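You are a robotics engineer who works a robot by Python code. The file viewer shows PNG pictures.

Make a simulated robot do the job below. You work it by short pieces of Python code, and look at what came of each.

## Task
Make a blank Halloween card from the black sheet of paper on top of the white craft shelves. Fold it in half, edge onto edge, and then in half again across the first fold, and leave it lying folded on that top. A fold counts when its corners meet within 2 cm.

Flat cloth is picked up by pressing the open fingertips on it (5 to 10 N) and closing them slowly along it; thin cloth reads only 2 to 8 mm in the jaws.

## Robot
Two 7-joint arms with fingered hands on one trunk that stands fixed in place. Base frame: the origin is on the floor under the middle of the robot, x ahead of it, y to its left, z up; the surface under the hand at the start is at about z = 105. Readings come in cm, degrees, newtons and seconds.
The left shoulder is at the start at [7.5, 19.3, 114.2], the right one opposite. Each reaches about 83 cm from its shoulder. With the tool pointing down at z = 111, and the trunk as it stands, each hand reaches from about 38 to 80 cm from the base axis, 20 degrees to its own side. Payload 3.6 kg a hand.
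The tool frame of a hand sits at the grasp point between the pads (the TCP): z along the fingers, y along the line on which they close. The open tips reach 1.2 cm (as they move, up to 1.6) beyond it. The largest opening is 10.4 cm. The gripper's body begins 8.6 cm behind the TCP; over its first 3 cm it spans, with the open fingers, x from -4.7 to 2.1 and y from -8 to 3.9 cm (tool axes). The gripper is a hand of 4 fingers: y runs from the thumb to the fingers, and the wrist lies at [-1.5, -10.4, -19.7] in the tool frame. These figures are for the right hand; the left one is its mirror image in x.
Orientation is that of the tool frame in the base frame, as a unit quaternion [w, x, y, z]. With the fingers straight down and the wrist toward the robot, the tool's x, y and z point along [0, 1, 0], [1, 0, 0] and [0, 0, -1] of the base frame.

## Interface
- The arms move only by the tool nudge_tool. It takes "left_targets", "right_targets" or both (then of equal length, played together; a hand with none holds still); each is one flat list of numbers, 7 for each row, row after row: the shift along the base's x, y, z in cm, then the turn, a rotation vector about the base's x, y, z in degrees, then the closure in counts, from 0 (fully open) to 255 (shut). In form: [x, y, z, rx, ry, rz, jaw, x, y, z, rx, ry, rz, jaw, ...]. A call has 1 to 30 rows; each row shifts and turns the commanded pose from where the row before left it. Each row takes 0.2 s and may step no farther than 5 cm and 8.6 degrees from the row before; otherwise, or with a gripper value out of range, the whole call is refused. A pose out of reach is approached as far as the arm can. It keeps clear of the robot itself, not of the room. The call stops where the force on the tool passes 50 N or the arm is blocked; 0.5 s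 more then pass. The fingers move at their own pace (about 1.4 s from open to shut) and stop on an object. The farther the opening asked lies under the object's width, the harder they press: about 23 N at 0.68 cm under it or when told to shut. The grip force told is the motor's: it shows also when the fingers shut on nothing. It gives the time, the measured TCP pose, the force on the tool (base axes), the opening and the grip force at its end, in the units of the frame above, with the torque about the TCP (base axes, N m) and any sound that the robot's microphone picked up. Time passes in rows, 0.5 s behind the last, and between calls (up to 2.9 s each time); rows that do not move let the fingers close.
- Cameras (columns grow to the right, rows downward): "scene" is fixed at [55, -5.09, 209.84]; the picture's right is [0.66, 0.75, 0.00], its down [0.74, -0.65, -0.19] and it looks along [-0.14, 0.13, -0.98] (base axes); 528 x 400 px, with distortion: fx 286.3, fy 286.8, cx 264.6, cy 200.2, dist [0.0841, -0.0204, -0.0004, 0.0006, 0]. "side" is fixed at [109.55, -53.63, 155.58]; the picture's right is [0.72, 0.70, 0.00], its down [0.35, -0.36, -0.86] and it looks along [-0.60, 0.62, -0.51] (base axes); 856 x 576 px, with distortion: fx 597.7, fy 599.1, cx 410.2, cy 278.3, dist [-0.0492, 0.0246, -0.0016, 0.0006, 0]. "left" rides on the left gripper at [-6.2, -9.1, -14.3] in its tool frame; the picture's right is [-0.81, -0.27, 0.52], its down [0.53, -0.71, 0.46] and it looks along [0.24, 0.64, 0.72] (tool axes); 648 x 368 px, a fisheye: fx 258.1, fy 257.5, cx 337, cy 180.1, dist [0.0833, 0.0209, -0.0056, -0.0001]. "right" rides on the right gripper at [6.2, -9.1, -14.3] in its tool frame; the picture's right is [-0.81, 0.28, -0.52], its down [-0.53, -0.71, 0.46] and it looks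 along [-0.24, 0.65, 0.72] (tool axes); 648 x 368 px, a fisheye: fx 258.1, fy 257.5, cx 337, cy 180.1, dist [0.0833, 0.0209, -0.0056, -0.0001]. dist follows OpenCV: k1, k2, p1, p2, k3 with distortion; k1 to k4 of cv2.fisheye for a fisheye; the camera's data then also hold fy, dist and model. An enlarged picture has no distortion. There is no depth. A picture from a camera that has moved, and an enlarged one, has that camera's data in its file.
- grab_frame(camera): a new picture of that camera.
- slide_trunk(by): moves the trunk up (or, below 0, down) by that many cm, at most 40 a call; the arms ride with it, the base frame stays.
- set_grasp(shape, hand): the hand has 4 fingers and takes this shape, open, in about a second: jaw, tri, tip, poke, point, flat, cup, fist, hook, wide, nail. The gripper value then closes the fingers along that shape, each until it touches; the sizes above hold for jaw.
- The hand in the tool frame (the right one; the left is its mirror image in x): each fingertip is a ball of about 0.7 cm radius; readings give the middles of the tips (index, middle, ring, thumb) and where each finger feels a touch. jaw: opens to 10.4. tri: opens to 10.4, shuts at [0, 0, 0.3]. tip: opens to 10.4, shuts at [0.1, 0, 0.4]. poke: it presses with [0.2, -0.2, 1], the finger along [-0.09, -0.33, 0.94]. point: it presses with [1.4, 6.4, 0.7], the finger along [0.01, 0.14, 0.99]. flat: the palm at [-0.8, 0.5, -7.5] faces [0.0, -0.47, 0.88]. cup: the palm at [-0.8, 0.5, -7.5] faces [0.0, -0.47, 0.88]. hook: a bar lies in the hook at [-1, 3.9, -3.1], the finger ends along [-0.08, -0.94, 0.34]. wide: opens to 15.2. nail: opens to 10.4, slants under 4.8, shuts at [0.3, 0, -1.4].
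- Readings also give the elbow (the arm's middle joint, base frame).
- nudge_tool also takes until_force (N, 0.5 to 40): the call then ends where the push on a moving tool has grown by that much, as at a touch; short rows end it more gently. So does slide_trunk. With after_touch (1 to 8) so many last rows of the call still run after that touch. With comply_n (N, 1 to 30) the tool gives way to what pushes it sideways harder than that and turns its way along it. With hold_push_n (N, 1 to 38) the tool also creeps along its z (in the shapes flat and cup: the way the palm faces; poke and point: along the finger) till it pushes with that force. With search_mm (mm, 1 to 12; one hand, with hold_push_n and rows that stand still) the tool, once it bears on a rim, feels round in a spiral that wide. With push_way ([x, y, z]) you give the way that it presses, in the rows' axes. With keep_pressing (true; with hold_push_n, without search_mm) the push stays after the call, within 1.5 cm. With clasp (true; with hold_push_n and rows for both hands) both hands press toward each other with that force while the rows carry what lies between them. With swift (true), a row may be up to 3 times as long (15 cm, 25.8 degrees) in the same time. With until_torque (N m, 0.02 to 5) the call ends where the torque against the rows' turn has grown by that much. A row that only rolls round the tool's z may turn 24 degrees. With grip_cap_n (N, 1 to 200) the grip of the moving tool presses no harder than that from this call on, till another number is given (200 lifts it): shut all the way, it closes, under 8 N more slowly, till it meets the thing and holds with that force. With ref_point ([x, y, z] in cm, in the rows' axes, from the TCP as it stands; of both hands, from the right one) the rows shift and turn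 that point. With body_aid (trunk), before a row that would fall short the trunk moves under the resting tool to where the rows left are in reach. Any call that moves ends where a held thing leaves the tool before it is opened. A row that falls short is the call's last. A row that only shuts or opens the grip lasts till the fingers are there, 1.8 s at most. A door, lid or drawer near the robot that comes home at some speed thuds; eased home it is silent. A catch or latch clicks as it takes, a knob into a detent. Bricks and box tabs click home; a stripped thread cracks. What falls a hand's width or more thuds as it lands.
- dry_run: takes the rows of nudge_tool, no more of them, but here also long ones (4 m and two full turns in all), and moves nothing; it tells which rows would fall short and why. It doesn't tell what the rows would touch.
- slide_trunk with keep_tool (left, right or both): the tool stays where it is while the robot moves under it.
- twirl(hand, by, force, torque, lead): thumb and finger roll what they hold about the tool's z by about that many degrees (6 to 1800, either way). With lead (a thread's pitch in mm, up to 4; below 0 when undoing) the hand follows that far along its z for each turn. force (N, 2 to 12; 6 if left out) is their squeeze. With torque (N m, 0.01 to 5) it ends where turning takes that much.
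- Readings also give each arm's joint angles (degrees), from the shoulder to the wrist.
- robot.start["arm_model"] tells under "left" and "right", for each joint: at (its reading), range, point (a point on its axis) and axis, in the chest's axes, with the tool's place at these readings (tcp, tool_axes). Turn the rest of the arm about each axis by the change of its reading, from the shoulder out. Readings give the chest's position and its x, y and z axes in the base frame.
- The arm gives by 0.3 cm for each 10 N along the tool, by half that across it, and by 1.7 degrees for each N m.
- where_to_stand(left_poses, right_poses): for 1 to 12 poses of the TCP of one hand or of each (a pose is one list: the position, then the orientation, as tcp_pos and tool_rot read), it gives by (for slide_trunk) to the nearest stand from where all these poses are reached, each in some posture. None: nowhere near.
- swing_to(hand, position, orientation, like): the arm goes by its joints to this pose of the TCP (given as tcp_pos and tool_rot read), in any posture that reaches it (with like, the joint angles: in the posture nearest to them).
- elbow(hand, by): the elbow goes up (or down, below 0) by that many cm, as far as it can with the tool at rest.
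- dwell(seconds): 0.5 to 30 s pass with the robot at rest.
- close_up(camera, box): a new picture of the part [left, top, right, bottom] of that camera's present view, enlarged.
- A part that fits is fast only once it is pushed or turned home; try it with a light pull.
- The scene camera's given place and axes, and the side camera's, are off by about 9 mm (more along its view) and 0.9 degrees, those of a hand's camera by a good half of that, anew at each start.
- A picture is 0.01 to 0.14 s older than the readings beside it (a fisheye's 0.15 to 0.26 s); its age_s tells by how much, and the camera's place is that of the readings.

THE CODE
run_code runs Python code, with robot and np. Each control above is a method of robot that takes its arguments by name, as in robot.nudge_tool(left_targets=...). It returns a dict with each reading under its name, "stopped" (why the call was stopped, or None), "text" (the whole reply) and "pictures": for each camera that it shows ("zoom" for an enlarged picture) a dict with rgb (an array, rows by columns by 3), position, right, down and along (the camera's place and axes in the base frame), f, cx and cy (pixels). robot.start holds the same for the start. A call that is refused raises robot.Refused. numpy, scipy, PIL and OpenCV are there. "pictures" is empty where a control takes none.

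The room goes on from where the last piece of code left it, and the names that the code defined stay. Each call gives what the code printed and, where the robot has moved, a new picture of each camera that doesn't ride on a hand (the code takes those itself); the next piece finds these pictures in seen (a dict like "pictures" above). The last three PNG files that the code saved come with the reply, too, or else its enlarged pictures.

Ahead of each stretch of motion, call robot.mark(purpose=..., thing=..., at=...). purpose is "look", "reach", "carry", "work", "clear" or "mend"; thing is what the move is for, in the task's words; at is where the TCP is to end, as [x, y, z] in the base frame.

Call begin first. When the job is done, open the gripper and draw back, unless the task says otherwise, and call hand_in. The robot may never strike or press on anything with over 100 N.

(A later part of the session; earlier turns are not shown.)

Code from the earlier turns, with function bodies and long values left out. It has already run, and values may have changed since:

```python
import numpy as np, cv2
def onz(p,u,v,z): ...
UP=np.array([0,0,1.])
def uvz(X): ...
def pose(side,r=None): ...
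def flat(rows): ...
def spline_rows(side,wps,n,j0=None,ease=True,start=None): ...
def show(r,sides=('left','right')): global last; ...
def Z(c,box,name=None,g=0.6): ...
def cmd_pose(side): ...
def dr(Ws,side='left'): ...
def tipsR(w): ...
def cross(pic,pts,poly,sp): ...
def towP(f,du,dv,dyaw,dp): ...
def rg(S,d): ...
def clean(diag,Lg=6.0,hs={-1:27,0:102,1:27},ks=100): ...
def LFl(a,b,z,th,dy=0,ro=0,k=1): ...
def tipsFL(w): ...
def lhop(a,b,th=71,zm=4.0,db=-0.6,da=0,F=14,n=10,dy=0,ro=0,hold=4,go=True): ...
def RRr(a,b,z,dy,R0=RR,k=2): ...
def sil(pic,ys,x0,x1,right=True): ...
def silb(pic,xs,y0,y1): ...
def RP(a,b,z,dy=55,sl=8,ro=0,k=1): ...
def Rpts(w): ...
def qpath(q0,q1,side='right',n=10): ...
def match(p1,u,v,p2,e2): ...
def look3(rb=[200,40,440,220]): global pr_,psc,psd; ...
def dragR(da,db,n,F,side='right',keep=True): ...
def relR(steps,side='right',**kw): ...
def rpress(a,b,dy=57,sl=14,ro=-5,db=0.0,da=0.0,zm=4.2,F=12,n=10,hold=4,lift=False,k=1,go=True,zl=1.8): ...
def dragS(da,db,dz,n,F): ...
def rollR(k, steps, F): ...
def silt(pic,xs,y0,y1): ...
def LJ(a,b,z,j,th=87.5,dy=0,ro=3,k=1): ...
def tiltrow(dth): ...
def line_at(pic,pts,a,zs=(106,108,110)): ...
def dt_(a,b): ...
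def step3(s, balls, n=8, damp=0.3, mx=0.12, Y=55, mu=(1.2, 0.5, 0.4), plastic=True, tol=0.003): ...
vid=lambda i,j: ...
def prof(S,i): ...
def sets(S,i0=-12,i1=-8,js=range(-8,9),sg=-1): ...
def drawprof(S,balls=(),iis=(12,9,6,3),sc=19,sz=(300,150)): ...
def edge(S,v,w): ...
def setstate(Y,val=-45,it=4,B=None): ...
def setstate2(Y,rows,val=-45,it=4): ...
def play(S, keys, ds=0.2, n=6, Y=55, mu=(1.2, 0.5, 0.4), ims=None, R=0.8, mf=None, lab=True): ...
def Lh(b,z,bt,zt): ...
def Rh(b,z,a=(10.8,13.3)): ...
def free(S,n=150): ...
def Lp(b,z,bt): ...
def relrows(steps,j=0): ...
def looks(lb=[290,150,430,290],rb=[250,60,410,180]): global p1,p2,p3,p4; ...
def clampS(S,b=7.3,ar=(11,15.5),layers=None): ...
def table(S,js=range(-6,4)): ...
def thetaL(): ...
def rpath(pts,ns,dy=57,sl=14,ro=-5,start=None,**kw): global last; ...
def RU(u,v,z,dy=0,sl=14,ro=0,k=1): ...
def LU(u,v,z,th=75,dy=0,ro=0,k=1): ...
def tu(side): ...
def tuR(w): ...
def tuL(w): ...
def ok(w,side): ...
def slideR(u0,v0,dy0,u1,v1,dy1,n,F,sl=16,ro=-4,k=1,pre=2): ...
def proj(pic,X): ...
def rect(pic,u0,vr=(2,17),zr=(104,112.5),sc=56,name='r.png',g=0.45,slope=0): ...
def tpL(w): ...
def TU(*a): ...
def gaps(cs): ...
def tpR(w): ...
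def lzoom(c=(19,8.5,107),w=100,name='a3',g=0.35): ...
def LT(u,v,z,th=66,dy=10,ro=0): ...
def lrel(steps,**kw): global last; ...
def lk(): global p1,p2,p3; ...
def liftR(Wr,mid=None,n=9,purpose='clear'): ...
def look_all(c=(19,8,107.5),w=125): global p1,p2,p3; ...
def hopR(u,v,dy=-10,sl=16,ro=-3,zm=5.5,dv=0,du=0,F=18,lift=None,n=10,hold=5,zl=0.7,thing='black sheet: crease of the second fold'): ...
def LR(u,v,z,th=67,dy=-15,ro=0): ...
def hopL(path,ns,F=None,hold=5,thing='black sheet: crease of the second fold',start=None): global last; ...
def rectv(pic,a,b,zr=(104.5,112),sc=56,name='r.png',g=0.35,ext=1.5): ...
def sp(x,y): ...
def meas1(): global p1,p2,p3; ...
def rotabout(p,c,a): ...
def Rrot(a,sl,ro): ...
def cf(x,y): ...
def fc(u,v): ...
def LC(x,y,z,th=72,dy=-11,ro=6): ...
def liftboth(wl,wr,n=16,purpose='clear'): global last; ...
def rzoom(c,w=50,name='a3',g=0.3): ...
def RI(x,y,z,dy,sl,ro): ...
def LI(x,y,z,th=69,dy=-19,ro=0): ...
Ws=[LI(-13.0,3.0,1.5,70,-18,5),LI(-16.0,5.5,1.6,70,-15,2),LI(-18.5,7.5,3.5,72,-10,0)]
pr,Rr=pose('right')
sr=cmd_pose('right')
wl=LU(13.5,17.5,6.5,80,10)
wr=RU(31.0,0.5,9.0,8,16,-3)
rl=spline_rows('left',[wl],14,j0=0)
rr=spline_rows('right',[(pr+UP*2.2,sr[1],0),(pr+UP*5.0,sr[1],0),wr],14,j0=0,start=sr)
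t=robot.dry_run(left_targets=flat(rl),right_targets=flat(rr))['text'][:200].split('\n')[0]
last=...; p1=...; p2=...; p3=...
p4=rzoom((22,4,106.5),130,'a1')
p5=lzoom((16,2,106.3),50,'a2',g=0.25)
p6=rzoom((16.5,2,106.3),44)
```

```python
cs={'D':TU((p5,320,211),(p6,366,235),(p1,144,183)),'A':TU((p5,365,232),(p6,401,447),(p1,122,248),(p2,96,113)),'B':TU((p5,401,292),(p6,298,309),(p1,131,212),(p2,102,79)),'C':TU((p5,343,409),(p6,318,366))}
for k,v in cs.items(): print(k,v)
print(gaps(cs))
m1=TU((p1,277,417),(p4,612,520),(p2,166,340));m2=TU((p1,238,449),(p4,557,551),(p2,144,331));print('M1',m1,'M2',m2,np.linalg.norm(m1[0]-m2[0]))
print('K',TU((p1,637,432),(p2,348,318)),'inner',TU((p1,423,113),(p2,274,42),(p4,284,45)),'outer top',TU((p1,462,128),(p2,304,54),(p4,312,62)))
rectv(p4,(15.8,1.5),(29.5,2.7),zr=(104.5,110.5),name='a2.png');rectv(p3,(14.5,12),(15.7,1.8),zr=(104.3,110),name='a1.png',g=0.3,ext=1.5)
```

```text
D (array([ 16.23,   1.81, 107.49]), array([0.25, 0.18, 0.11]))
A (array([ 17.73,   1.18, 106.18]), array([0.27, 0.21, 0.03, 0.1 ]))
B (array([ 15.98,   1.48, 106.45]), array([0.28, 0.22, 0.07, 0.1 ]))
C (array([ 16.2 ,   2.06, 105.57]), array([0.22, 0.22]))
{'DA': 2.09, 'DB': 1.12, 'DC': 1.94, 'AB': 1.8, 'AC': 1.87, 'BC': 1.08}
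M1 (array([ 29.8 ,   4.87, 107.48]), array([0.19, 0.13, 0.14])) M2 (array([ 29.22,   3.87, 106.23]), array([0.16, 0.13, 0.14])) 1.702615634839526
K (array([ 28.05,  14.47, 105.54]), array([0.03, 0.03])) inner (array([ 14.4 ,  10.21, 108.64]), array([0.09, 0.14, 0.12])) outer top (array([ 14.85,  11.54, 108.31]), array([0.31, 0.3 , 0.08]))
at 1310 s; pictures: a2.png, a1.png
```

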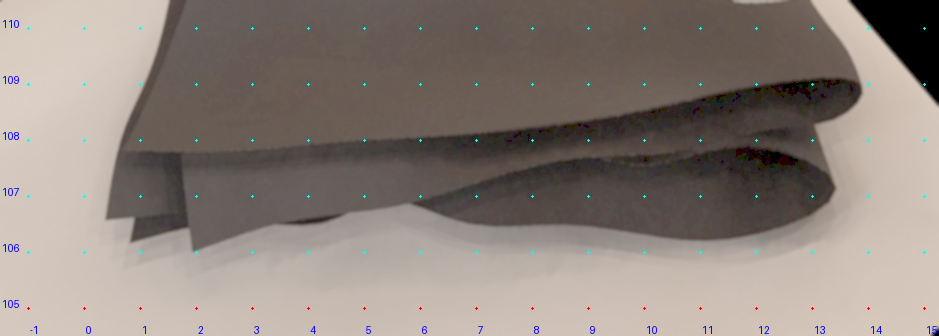

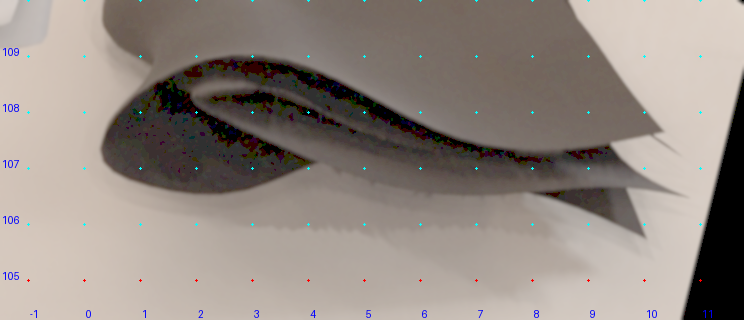

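```python
CO=np.array([29.5,3.7]);CY=7.5
w=LC(-12.2,9.2,0.75,69,6,2);print(tuL(w),tpL(w),[fc(*t[:2]) for t in tuL(w)])
Ws=[LC(-12.0,8.6,5.6,71,6,2),LC(-12.0,8.7,3.8,70,6,2),w]
rl=spline_rows('left',Ws,14,j0=0)
t=robot.dry_run(left_targets=flat(rl))['text'][:200].split('\n')[0];print(t)
if t.startswith('every'):
    robot.mark(purpose='mend',thing='black sheet: crease of the second fold',at=w[0].round(1).tolist())
    r=robot.nudge_tool(left_targets=flat(rl));last={**last,**r};print(r['stopped'],r['left_contact_force'])
    r=robot.nudge_tool(left_targets=[0]*7*6,hold_push_n=20,push_way=[0,0,-1],keep_pressing=True);show(r,('left',));print([fc(*t[:2]) for t in tu('left')])
    p1=Z('side',[385,205,495,295],'a1',g=0.45);p2=Z('scene',[275,170,334,227],'a2',g=0.45);p4=rzoom((22,4,106.5),130)
```

```text
[[16.5, 6.9, 106.0], [17.4, 9.2, 105.7], [16.2, 11.2, 105.8], [12.4, 3.6, 106.8]] {'wrist': [-8.4, 7.2, 114.9], 'cam': [-4.5, -0.2, 110.6], 'body': [8.5, 12.1, 109.5], 'thenar': [0.7, 3.4, 106.9]} [array([-12.47,   4.87]), array([-11.28,   7.03]), array([-12.21,   9.17]), array([-16.97,   2.13])]
every row is in reach
None [-0.2, -0.6, 3.2]
t 1314.8 stopped None
left tcp uvz [ 8.56  6.8  99.24] F [0.2, 0.4, 14.9] T [-0.43, -1.15, 0.06] gap 0.0 grip 0.2 q [10.2, 47.2, 43.2, 143.9, 86.4, -71.4, -8.3] elbow [-29.02  -2.61  95.43]
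   tips [[16.53, 6.63, 105.82], [17.49, 9.07, 105.6], [16.31, 10.96, 105.46], [12.35, 3.27, 105.87]]
  | left_mean force: [-0.27, 0.22, 9.45]
  | left_still pressing with: 20
  | right_mean force: [-0.11, -0.07, 0.03]
  | left joints allow a turn about the tool's z of: [210.0, 0.0]
  | chest position: [5.71, -0.03, 115.32]
[array([-12.51,   4.57]), array([-11.19,   6.92]), array([-12.13,   8.96]), array([-17.01,   1.84])]
at 1315 s; pictures: scene, side, a1.png, a2.png, a3.png
```

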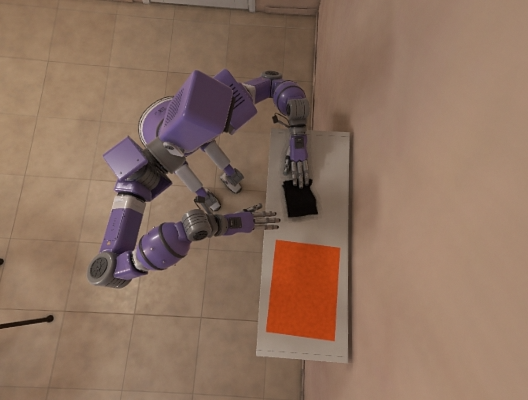

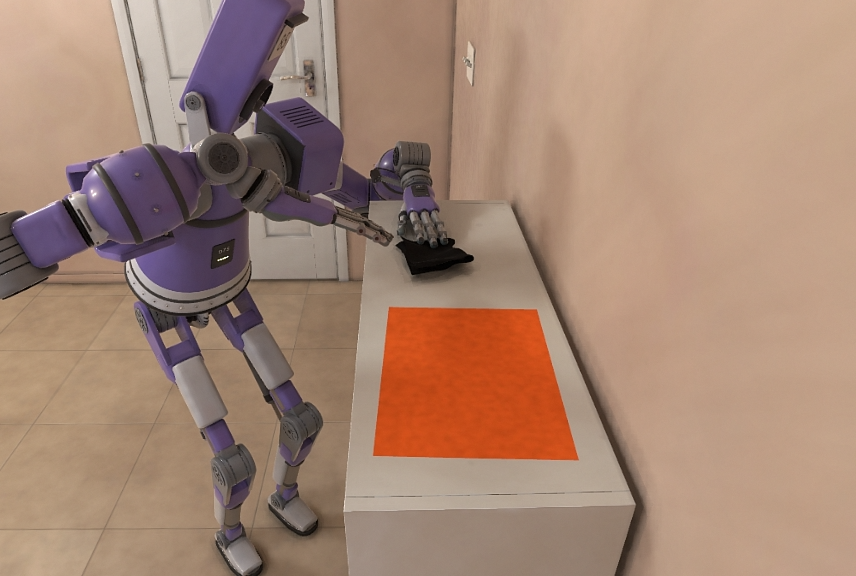

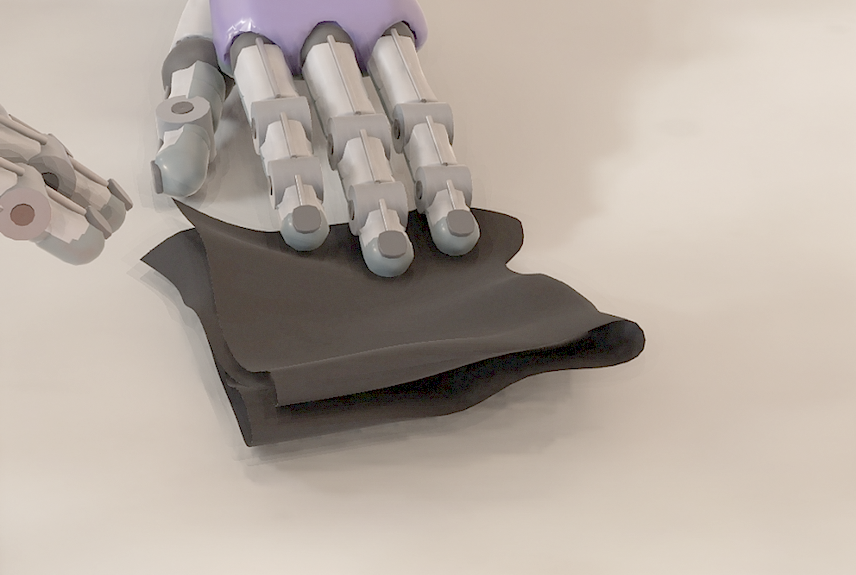

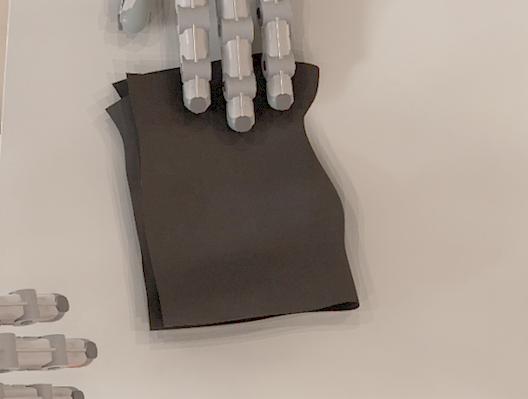

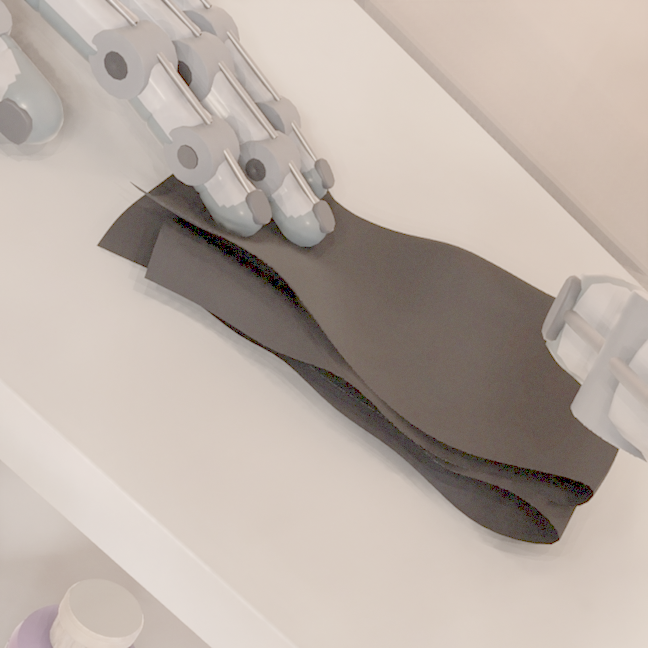

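```python
def liftL(wl,n=12,purpose='clear'):
    global last
    pl,Rl=pose('left');stl=cmd_pose('left')
    rl=spline_rows('left',[(pl+UP*2.0,stl[1],0),(pl+UP*5.0,stl[1],0),wl],n,j0=0,start=stl)
    t=robot.dry_run(left_targets=flat(rl))['text'][:200].split('\n')[0];print(t)
    if not t.startswith('every'): return
    robot.mark(purpose=purpose,thing='black sheet',at=wl[0].round(1).tolist())
    r=robot.nudge_tool(left_targets=flat(rl));last={**last,**r};print(r['stopped'],tu('left'))
liftL(LU(13.5,17.0,6.5,80,10))
p1=Z('side',[385,205,495,295],'a1',g=0.45);p2=Z('scene',[275,170,334,227],'a2',g=0.45);p3=lzoom((16.5,7,106.5),125)
```

```text
every row is in reach
None [[12.8, 14.5, 111.8], [13.4, 17.0, 111.3], [12.1, 18.9, 111.7], [9.1, 11.0, 113.5]]
at 1318 s; pictures: scene, side, a1.png, a2.png, a3.png
```

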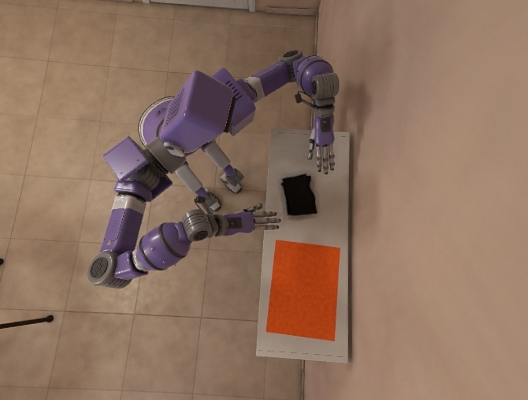

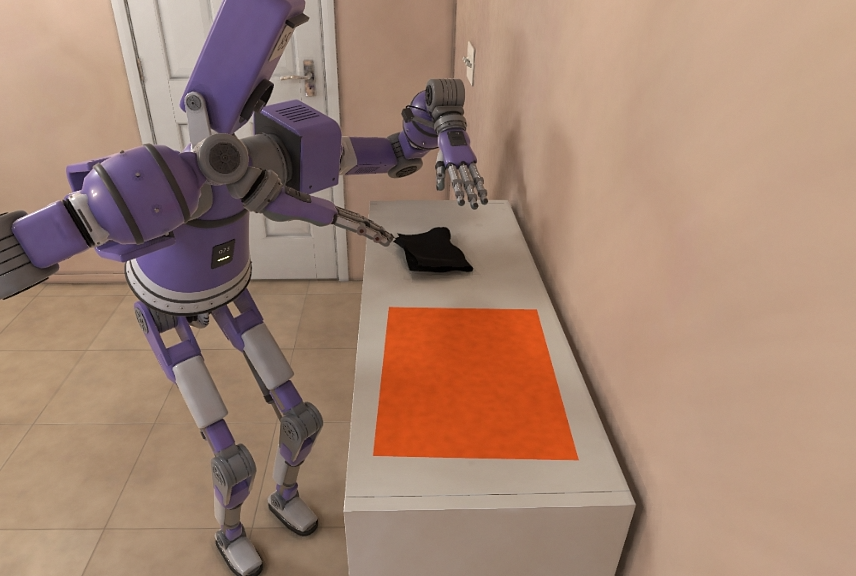

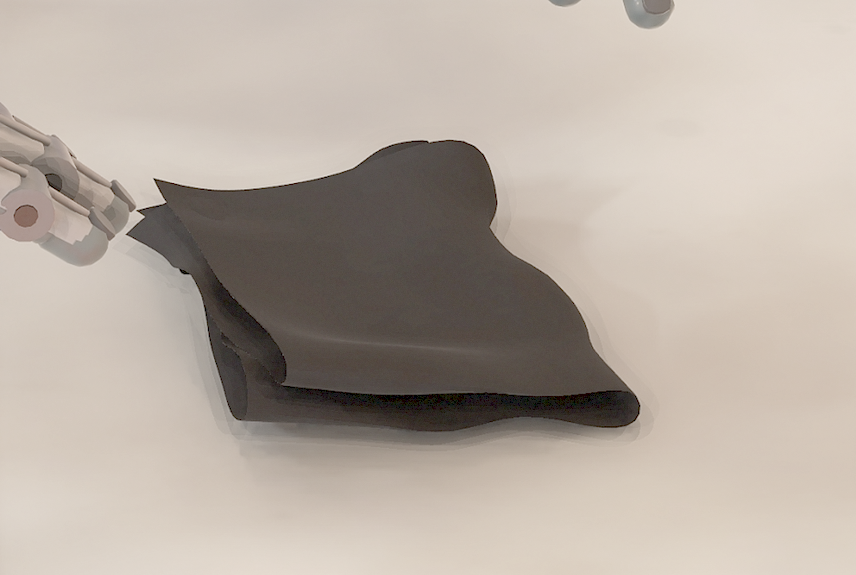

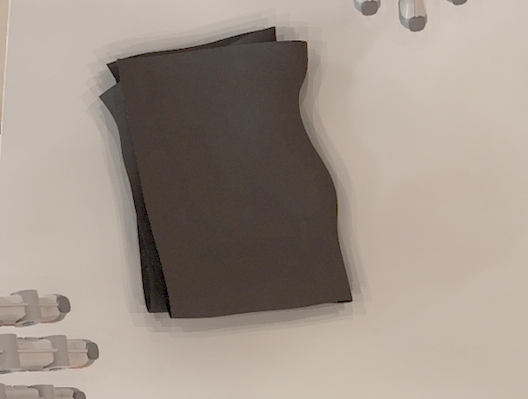

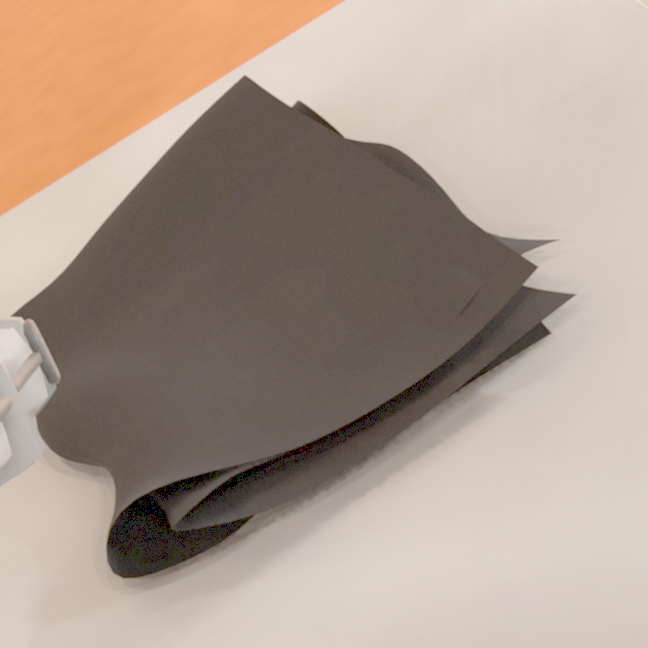

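```python
p4=rzoom((22,4,106.5),130,'a1')
p5=lzoom((16,2,106.3),50,'a2',g=0.25);p6=rzoom((16.5,2,106.3),44)
```

```text
at 1318 s; pictures: a1.png, a2.png, a3.png
```

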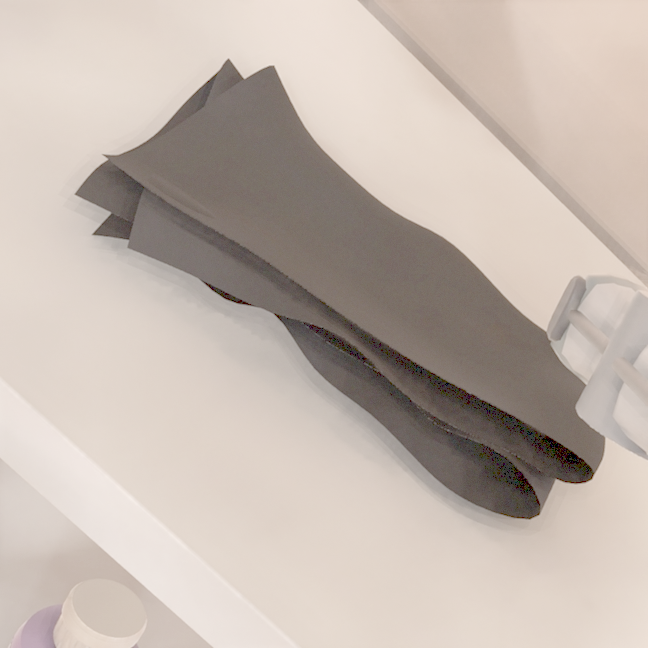

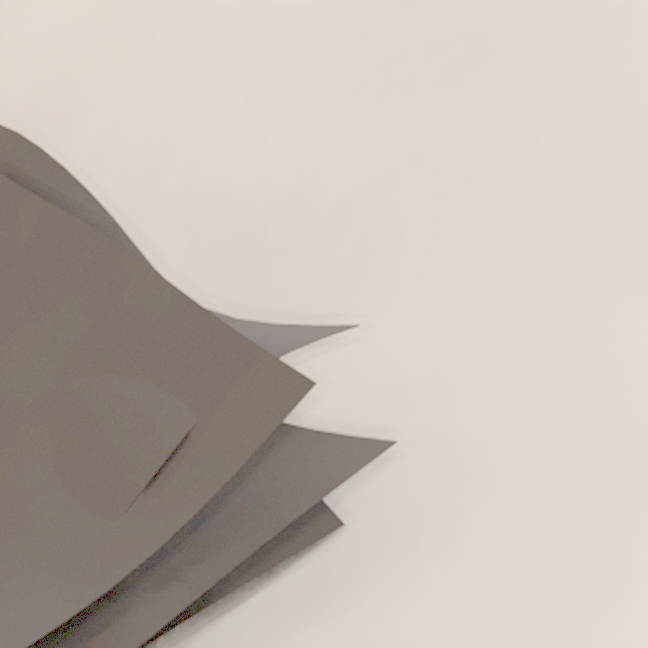

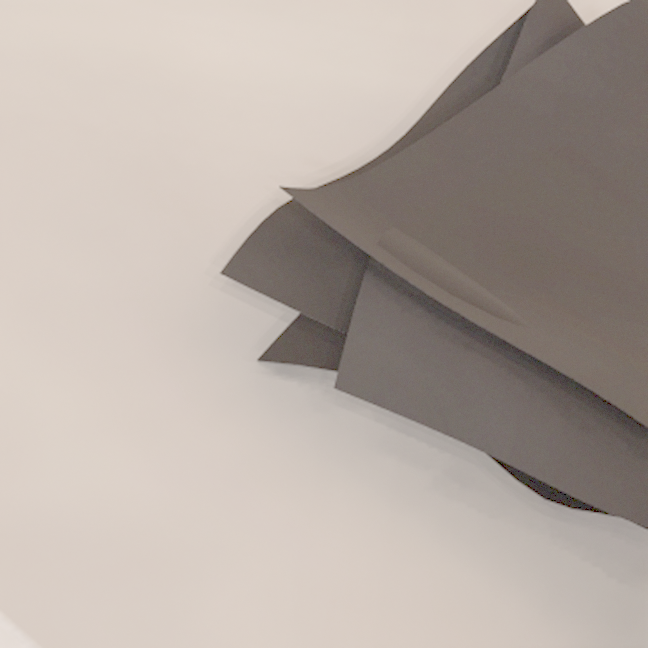

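```python
cs={'D':TU((p5,316,383),(p6,279,187),(p1,154,179),(p2,118,59)),'A':TU((p5,361,325),(p6,335,387),(p1,126,235),(p2,98,97)),'B':TU((p5,398,441),(p6,220,272),(p1,137,211),(p2,106,64)),'C':TU((p5,344,524),(p6,257,360))}
for k,v in cs.items(): print(k,v)
print(gaps(cs))
m1=TU((p1,282,385),(p4,590,480),(p2,171,318));m2=TU((p1,242,420),(p4,538,516),(p2,148,312));print('M1',m1,'M2',m2,np.linalg.norm(m1[0]-m2[0]))
print('K',TU((p1,640,408),(p2,353,301)),'inner',TU((p1,425,142),(p2,275,27),(p4,229,59)))
rectv(p4,(15.1,1.6),(28.5,3.6),zr=(104.5,110.5),name='a2.png');rectv(p3,(13.8,12),(14.9,1.8),zr=(104.3,110),name='a1.png',g=0.3,ext=1.5)
```

```text
D (array([ 14.9 ,   2.33, 106.89]), array([0.18, 0.19, 0.08, 0.01]))
A (array([ 16.74,   1.41, 106.01]), array([0.19, 0.21, 0.08, 0.05]))
B (array([ 14.92,   1.8 , 105.88]), array([0.18, 0.21, 0.07, 0.03]))
C (array([ 15.43,   2.4 , 104.89]), array([0.18, 0.18]))
{'DA': 2.24, 'DB': 1.14, 'DC': 2.07, 'AB': 1.87, 'AC': 1.99, 'BC': 1.26}
M1 (array([ 28.69,   5.09, 107.82]), array([0.21, 0.14, 0.12])) M2 (array([ 28.26,   4.05, 106.56]), array([0.18, 0.13, 0.12])) 1.6894081803992713
K (array([ 27.19,  14.68, 105.78]), array([0.04, 0.04])) inner (array([ 13.15,  10.46, 107.1 ]), array([0.1 , 0.13, 0.11]))
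at 1318 s; pictures: a2.png, a1.png
```

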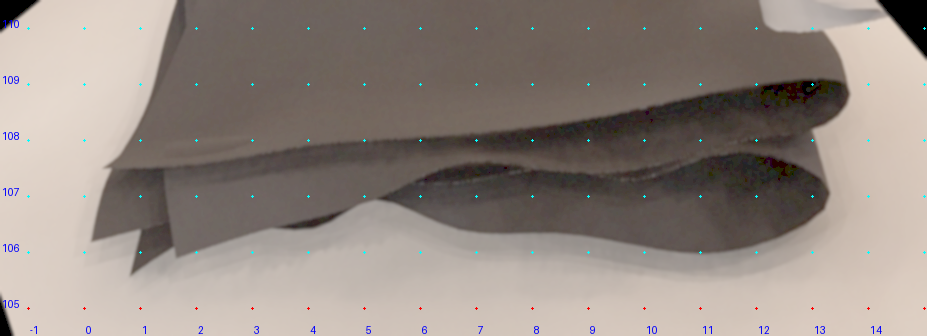

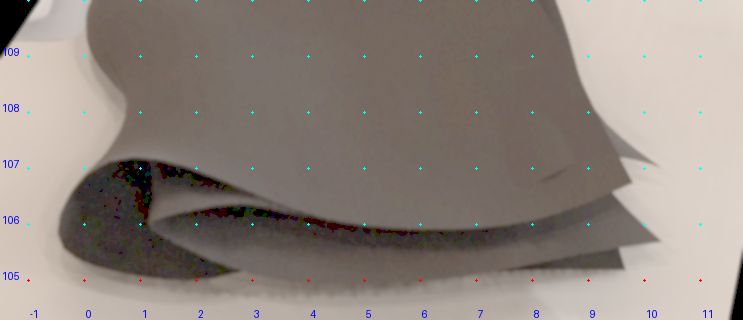

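```python
CO=np.array([28.6,3.9]);CY=7.
m=cf(-3.0,9.9);w=RU(*m,0.7,12,9,2);print(m,[fc(*t[:2]) for t in tuR(w)],tuR(w),tpR(w))
hopR(m[0],m[1],dy=12,sl=9,ro=2,zm=4.8,dv=0.0,du=0,F=26,n=14,hold=8)
p1=Z('side',[385,205,495,295],'a1',g=0.45);p2=Z('scene',[275,170,334,227],'a2',g=0.45);p3=lzoom((15.5,6,106.5),100)
```

```text
[24.42 13.36] [array([-5.29,  8.61]), array([-3.01,  9.94]), array([-0.79,  9.16]), array([-7.57,  3.95])] [[22.3, 11.8, 106.1], [24.4, 13.4, 105.7], [26.7, 12.9, 105.9], [20.6, 6.9, 107.0]] {'wrist': [30.3, -11.6, 115.8], 'cam': [22.0, -10.3, 111.3], 'thenar': [23.9, -4.3, 107.5]}
None [-0.6, -0.5, 1.4]
t 1323.2 stopped None
right tcp uvz [24.93  4.21 99.35] F [3.5, 2.6, 23.9] T [1.43, -1.04, -0.05] gap 0.0 grip 0.1 q [112.1, 30.2, -84.6, 117.5, 49.8, -42.6, 42.9] elbow [ 46.21 -36.31 111.15]
   tips [[22.17, 11.66, 105.78], [24.22, 13.38, 105.72], [26.61, 12.89, 105.71], [20.37, 6.67, 106.02]]
  | left_mean force: [-0.04, 0.11, 0.13]
  | right_mean force: [0.63, -0.03, 14.23]
  | right_still pressing with: 26
  | right joints allow a turn about the tool's z of: [140.0, -20.0]
  | chest position: [5.49, -0.07, 115.8]
cop [ 24.26  12.58 105.05]
at 1323 s; pictures: scene, side, a1.png, a2.png, a3.png
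```

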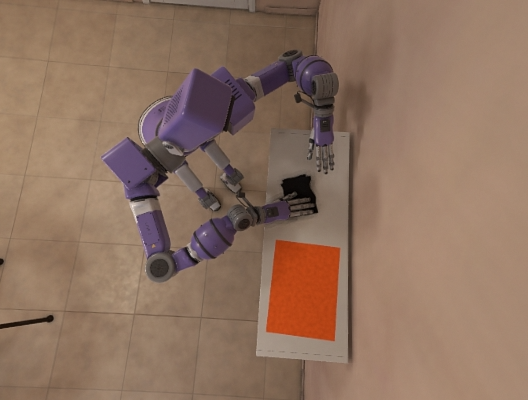

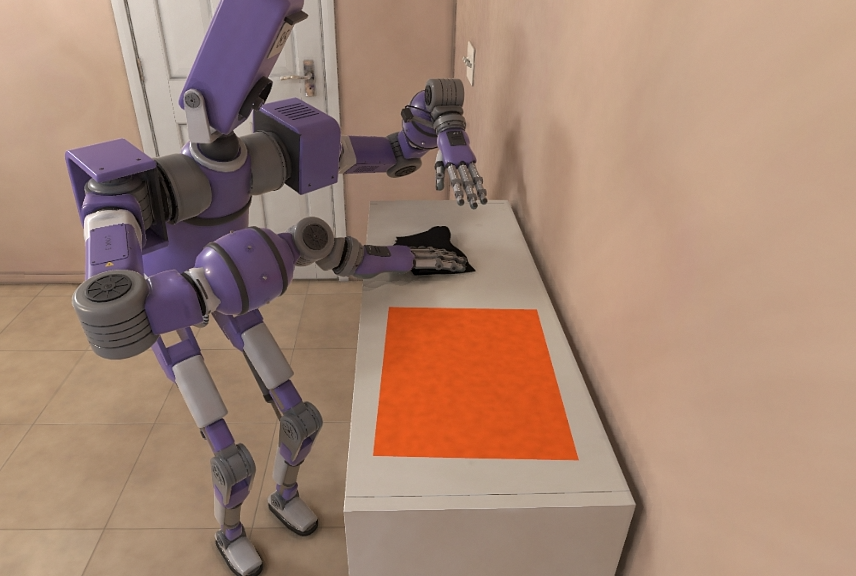

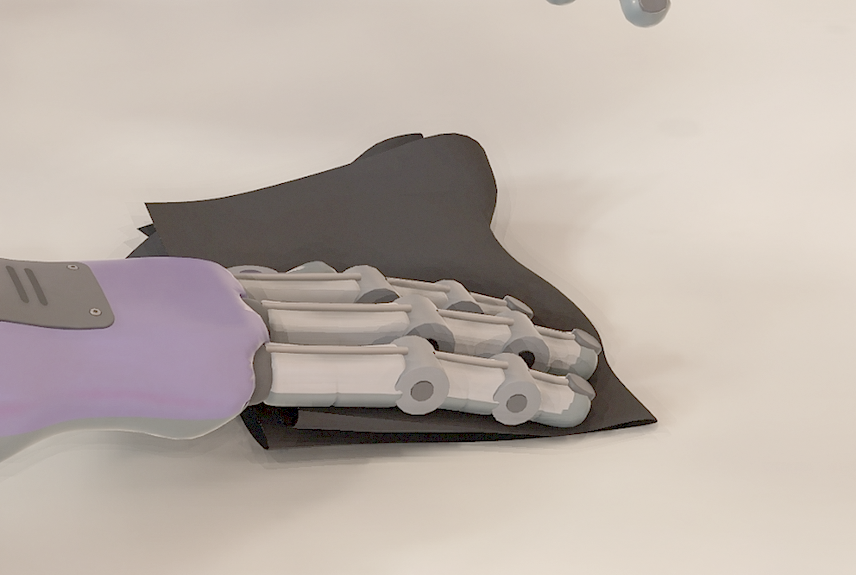

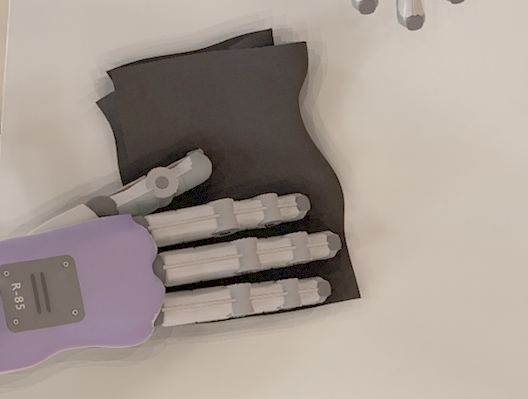

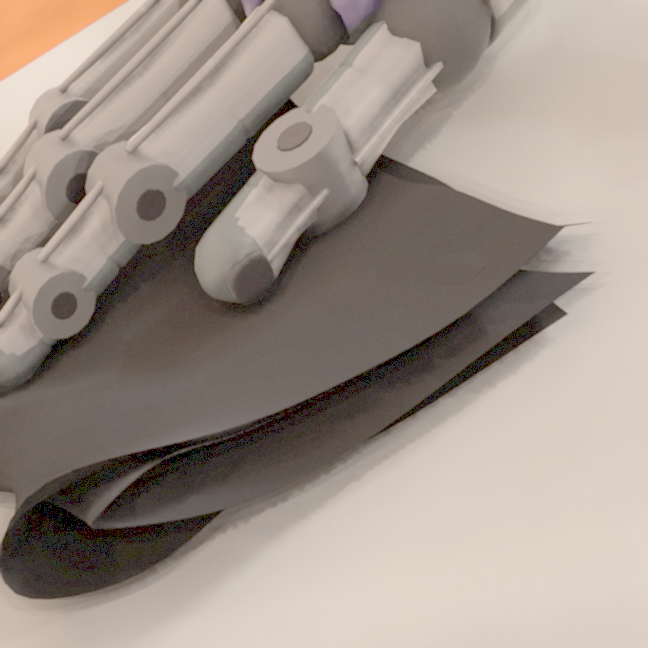

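```python
cs={'D':TU((p1,144,204),(p2,112,71),(p3,562,226)),'A':TU((p2,95,102),(p3,594,222)),'B':TU((p1,137,228),(p2,106,72),(p3,594,272))}
cs['C']=(uvz(onz(p3,567,314,105.05)),0)
for k,v in cs.items(): print(k,v,fc(*v[0][:2]))
print(gaps(cs))
for n,t in [('K',TU((p1,657,421),(p2,360,298))),('inner',TU((p1,422,136),(p2,273,29),(p3,90,525))),('ear',TU((p1,490,165),(p2,307,42)))]: print(n,t,fc(*t[0][:2]))
p3=lzoom((14.5,7,106.5),125,'a3');rectv(p3,(13.8,12),(14.9,1.8),zr=(104.3,110),name='a1.png',g=0.3,ext=1.5)
```

```text
D (array([ 15.39,   1.91, 106.38]), array([0.04, 0.16, 0.2 ])) [-13.35  -0.37]
A (array([ 16.79,   1.1 , 105.17]), array([0.16, 0.16])) [-12.06  -1.34]
B (array([ 15.18,   1.68, 105.47]), array([0.07, 0.13, 0.18])) [-13.59  -0.57]
C (array([ 15.01,   2.09, 105.05]), 0) [-13.71  -0.14]
{'DA': 2.02, 'DB': 0.96, 'DC': 1.39, 'AB': 1.74, 'AC': 2.04, 'BC': 0.61}
K (array([ 26.95,  15.18, 105.22]), array([0.01, 0.01])) [-0.26 11.4 ]
inner (array([ 13.19,  10.25, 107.26]), array([0.02, 0.14, 0.16])) [-14.52   8.18]
ear (array([ 13.62,  12.27, 106.47]), array([0.01, 0.01])) [-13.85  10.13]
at 1323 s; pictures: a3.png, a1.png
```

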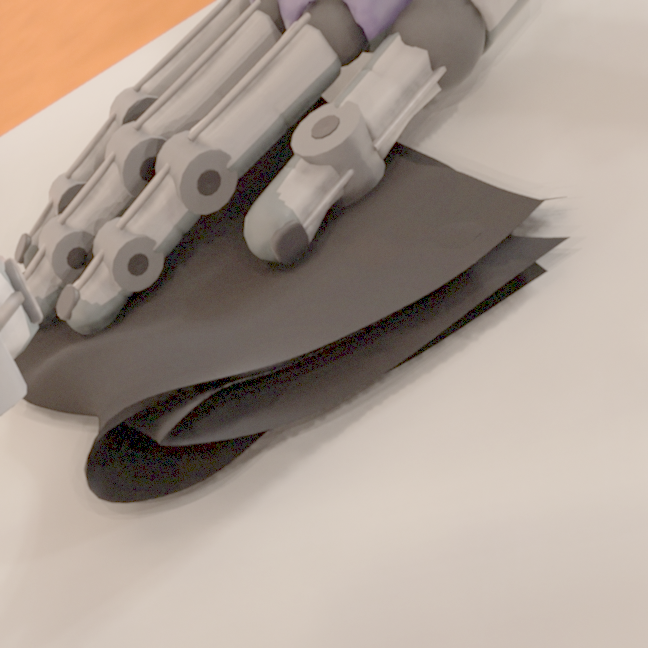

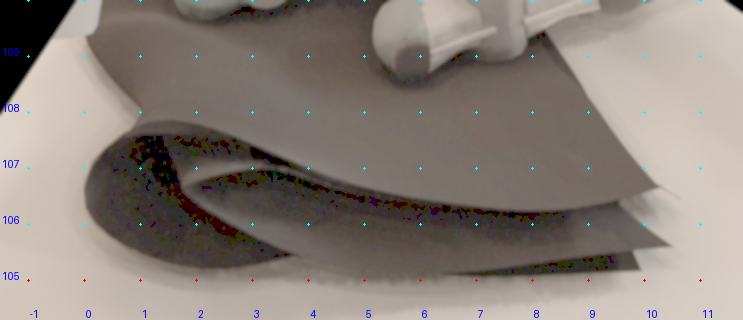

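```python
m=cf(-3.0,9.9);w0=RU(*m,0.3,12,9,2);w1=RU(*m,0.3,12,19,2);print(tuR(w0),tuR(w1))
rows=spline_rows('right',[w1],7,j0=0,start=w0[:2],ease=False)
t=robot.dry_run(right_targets=flat(rows))['text'][:200].split('\n')[0];print(t)
if t.startswith('every'):
    robot.mark(purpose='mend',thing='black sheet: hold at the fold',at=w1[0].round(1).tolist())
    r=robot.nudge_tool(right_targets=flat(rows),hold_push_n=26,push_way=[0,0,-1],keep_pressing=True);show(r,('right',))
    p1=Z('side',[385,205,495,295],'a1',g=0.45);p2=Z('scene',[275,170,334,227],'a2',g=0.45);p3=lzoom((15.5,6,106.5),100)
for dy in (-10,-18,-25):
    w=LC(-11.4,-0.8,0.8,72,dy,8);print(dy,tuL(w),tpL(w),dr([LC(-14,-1.5,5,72,dy,8),w]))
```

```text
[[22.3, 11.8, 105.7], [24.4, 13.4, 105.3], [26.7, 12.9, 105.5], [20.6, 6.9, 106.6]] [[22.3, 11.9, 105.8], [24.4, 13.4, 105.3], [26.7, 13.0, 105.7], [20.5, 7.2, 107.6]]
every row is in reach
t 1325.1 stopped None
right tcp uvz [ 25.03   3.59 100.85] F [0.9, 2.0, 30.0] T [2.15, -1.6, -0.04] gap 9.63 grip 0.0 q [119.3, 27.4, -85.1, 114.3, 63.3, -49.2, 38.1] elbow [ 45.98 -34.42 114.9 ]
   tips [[22.19, 11.77, 105.66], [24.22, 13.4, 105.67], [26.58, 12.9, 105.57], [20.35, 6.88, 106.93]]
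  | right_still pressing with: 26
  | right joints allow a turn about the tool's z of: [150.0, -180.0]
  | chest position: [5.45, -0.09, 115.8]
-10 [[16.5, -2.5, 106.5], [18.0, -0.5, 105.9], [17.4, 1.7, 105.8], [11.6, -4.4, 107.7]] {'wrist': [-7.0, 5.7, 115.6], 'cam': [-5.5, -3.0, 112.1], 'body': [10.3, 5.0, 109.5], 'thenar': [0.4, -1.3, 108.0]} left hand would fall short: row 1, 2 (row 1: joint 4 at its end (1 is at the shoulder); short by 2.4 cm and 3.0 degrees; the last pose is in reach with the trunk moved by 5.0 cm; with body_aid the robot looks for a place from which the rows are in reach)
-18 [[15.9, -2.4, 106.5], [17.7, -0.6, 106.0], [17.4, 1.7, 105.8], [10.8, -3.6, 107.5]] {'wrist': [-6.4, 9.0, 115.2], 'cam': [-6.0, 0.2, 111.6], 'body': [10.8, 6.0, 109.4], 'thenar': [0.1, 1.1, 107.6]} every row is in reach
-25 [[15.4, -2.1, 106.4], [17.4, -0.6, 106.0], [17.4, 1.7, 105.8], [10.2, -2.7, 107.4]] {'wrist': [-5.5, 11.9, 114.8], 'cam': [-6.1, 3.1, 111.2], 'body': [11.3, 6.7, 109.3], 'thenar': [0.1, 3.2, 107.3]} every row is in reach
at 1325 s; pictures: scene, side, a1.png, a2.png, a3.png
```

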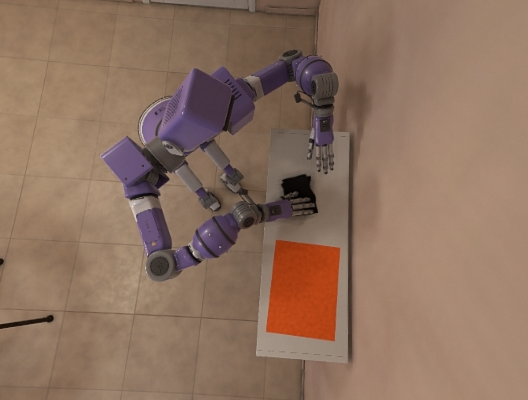

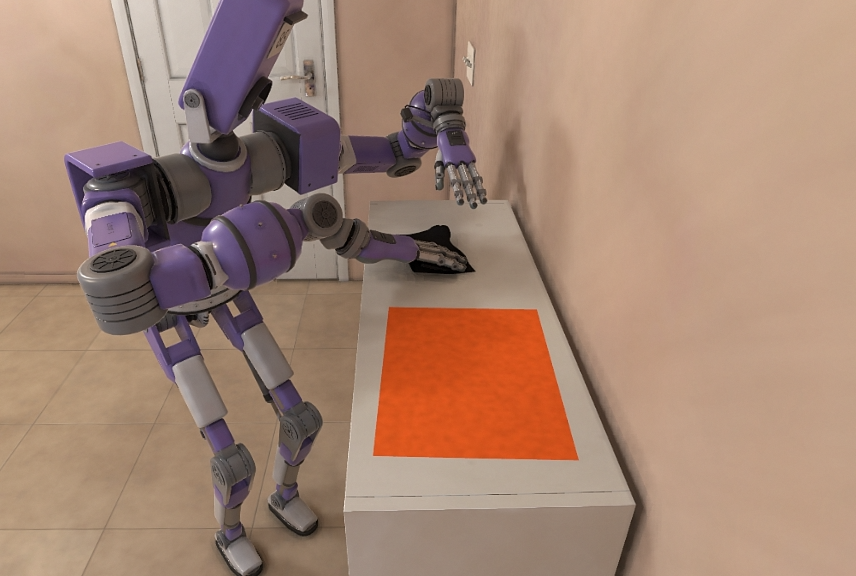

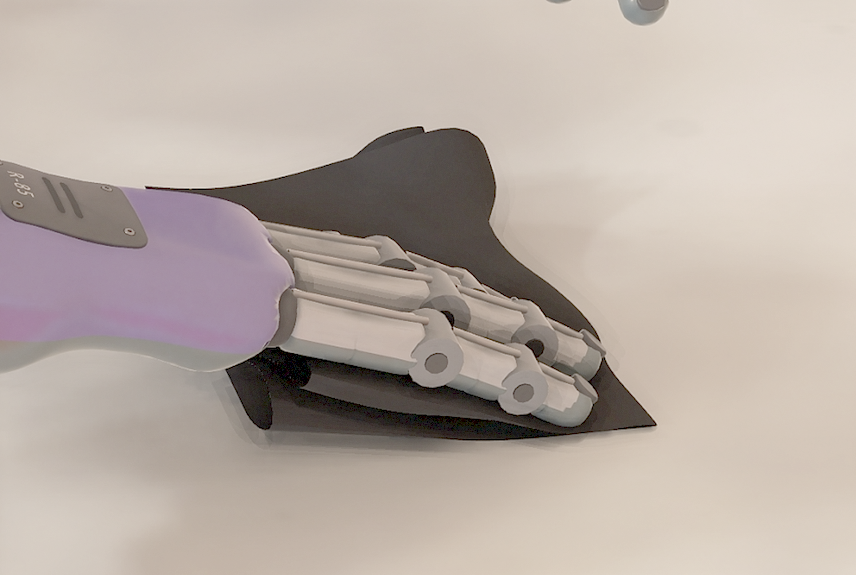

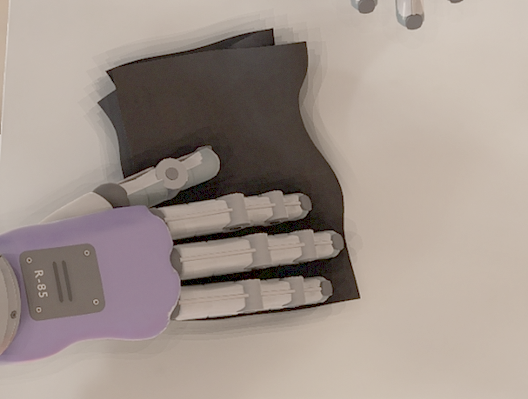

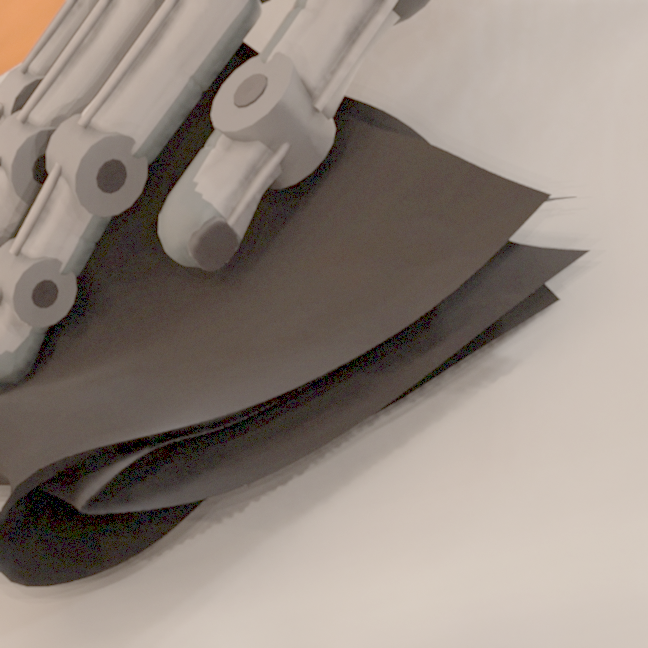

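```python
m0=cf(-3.0,9.9);m1=np.array([27.8,12.6])
w0=RU(*m0,0.3,12,19,2);w1=RU(*m1,0.3,-10,19,2)
rows=spline_rows('right',[w1],12,j0=0,start=w0[:2])
t=robot.dry_run(right_targets=flat(rows))['text'][:200].split('\n')[0];print(t)
if t.startswith('every'):
    robot.mark(purpose='mend',thing='black sheet: turn it toward the left hand',at=w1[0].round(1).tolist())
    r=robot.nudge_tool(right_targets=flat(rows),hold_push_n=18,push_way=[0,0,-1],keep_pressing=True);show(r,('right',))
    p1=Z('side',[385,205,495,295],'a1',g=0.45);p2=Z('scene',[275,170,334,227],'a2',g=0.45);p3=rzoom((17,6,106.5),80)
```

```text
every row is in reach
t 1328.0 stopped None
right tcp uvz [ 24.25   3.17 101.43] F [-1.5, 3.0, 18.0] T [0.81, -1.59, 0.37] gap 0.0 grip 0.0 q [121.6, 21.1, -85.2, 119.7, 49.6, -70.0, 68.4] elbow [ 44.5  -31.57 115.98]
   tips [[24.55, 12.08, 106.07], [27.01, 12.73, 105.66], [29.16, 11.31, 105.78], [21.15, 8.15, 107.37]]
  | right_still pressing with: 18
  | right joints allow a turn about the tool's z of: [120.0, -210.0]
  | chest position: [5.47, -0.07, 115.79]
at 1328 s; pictures: scene, side, a1.png, a2.png, a3.png
```

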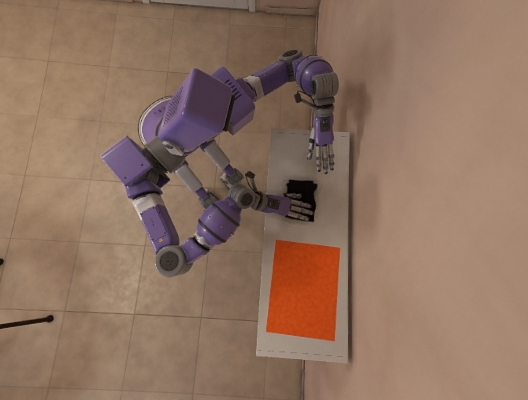

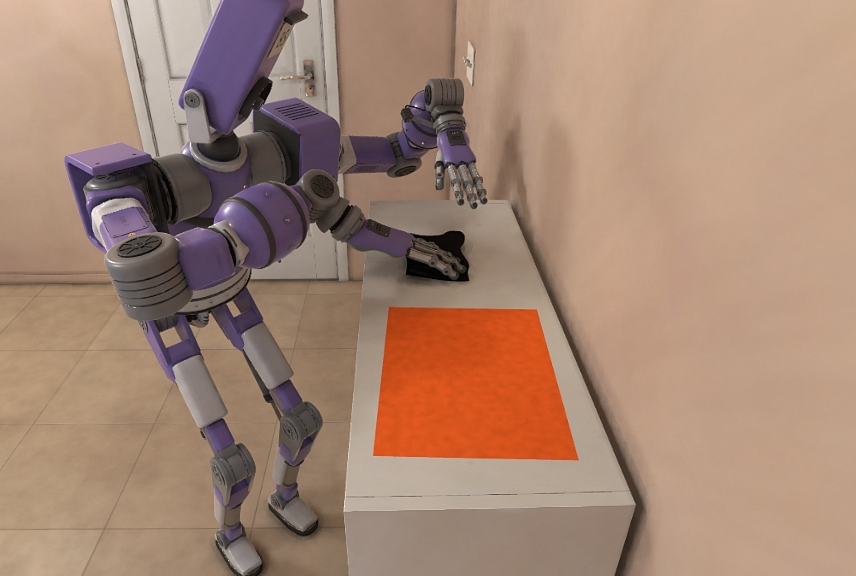

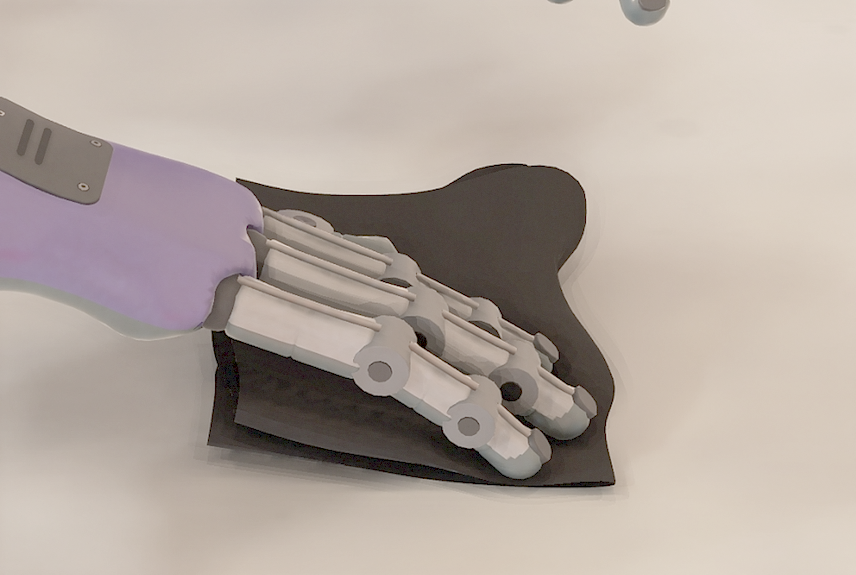

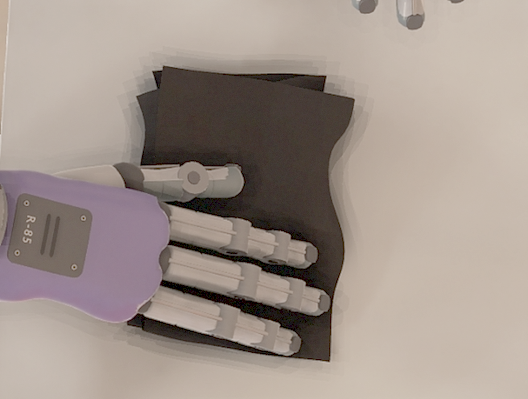

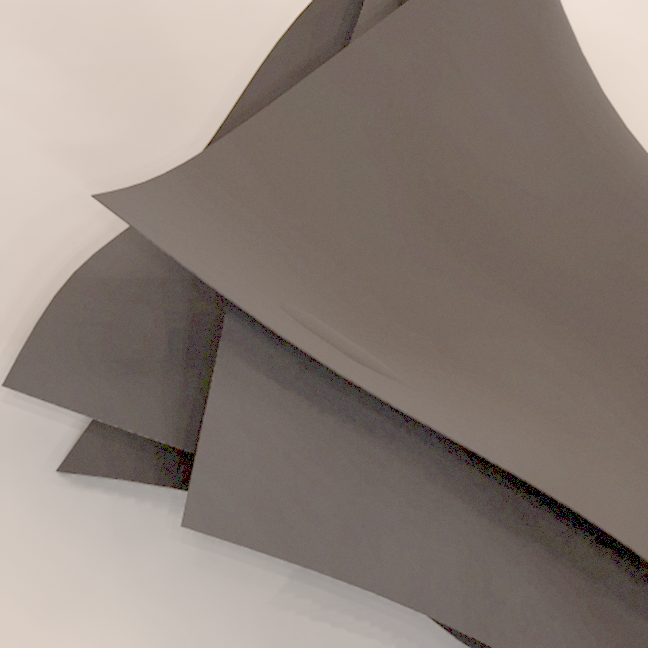

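```python
meas1()
p3=lzoom((19,7,106),130,'a3')
```

```text
at 1328 s; pictures: a1.png, a2.png, a3.png
```

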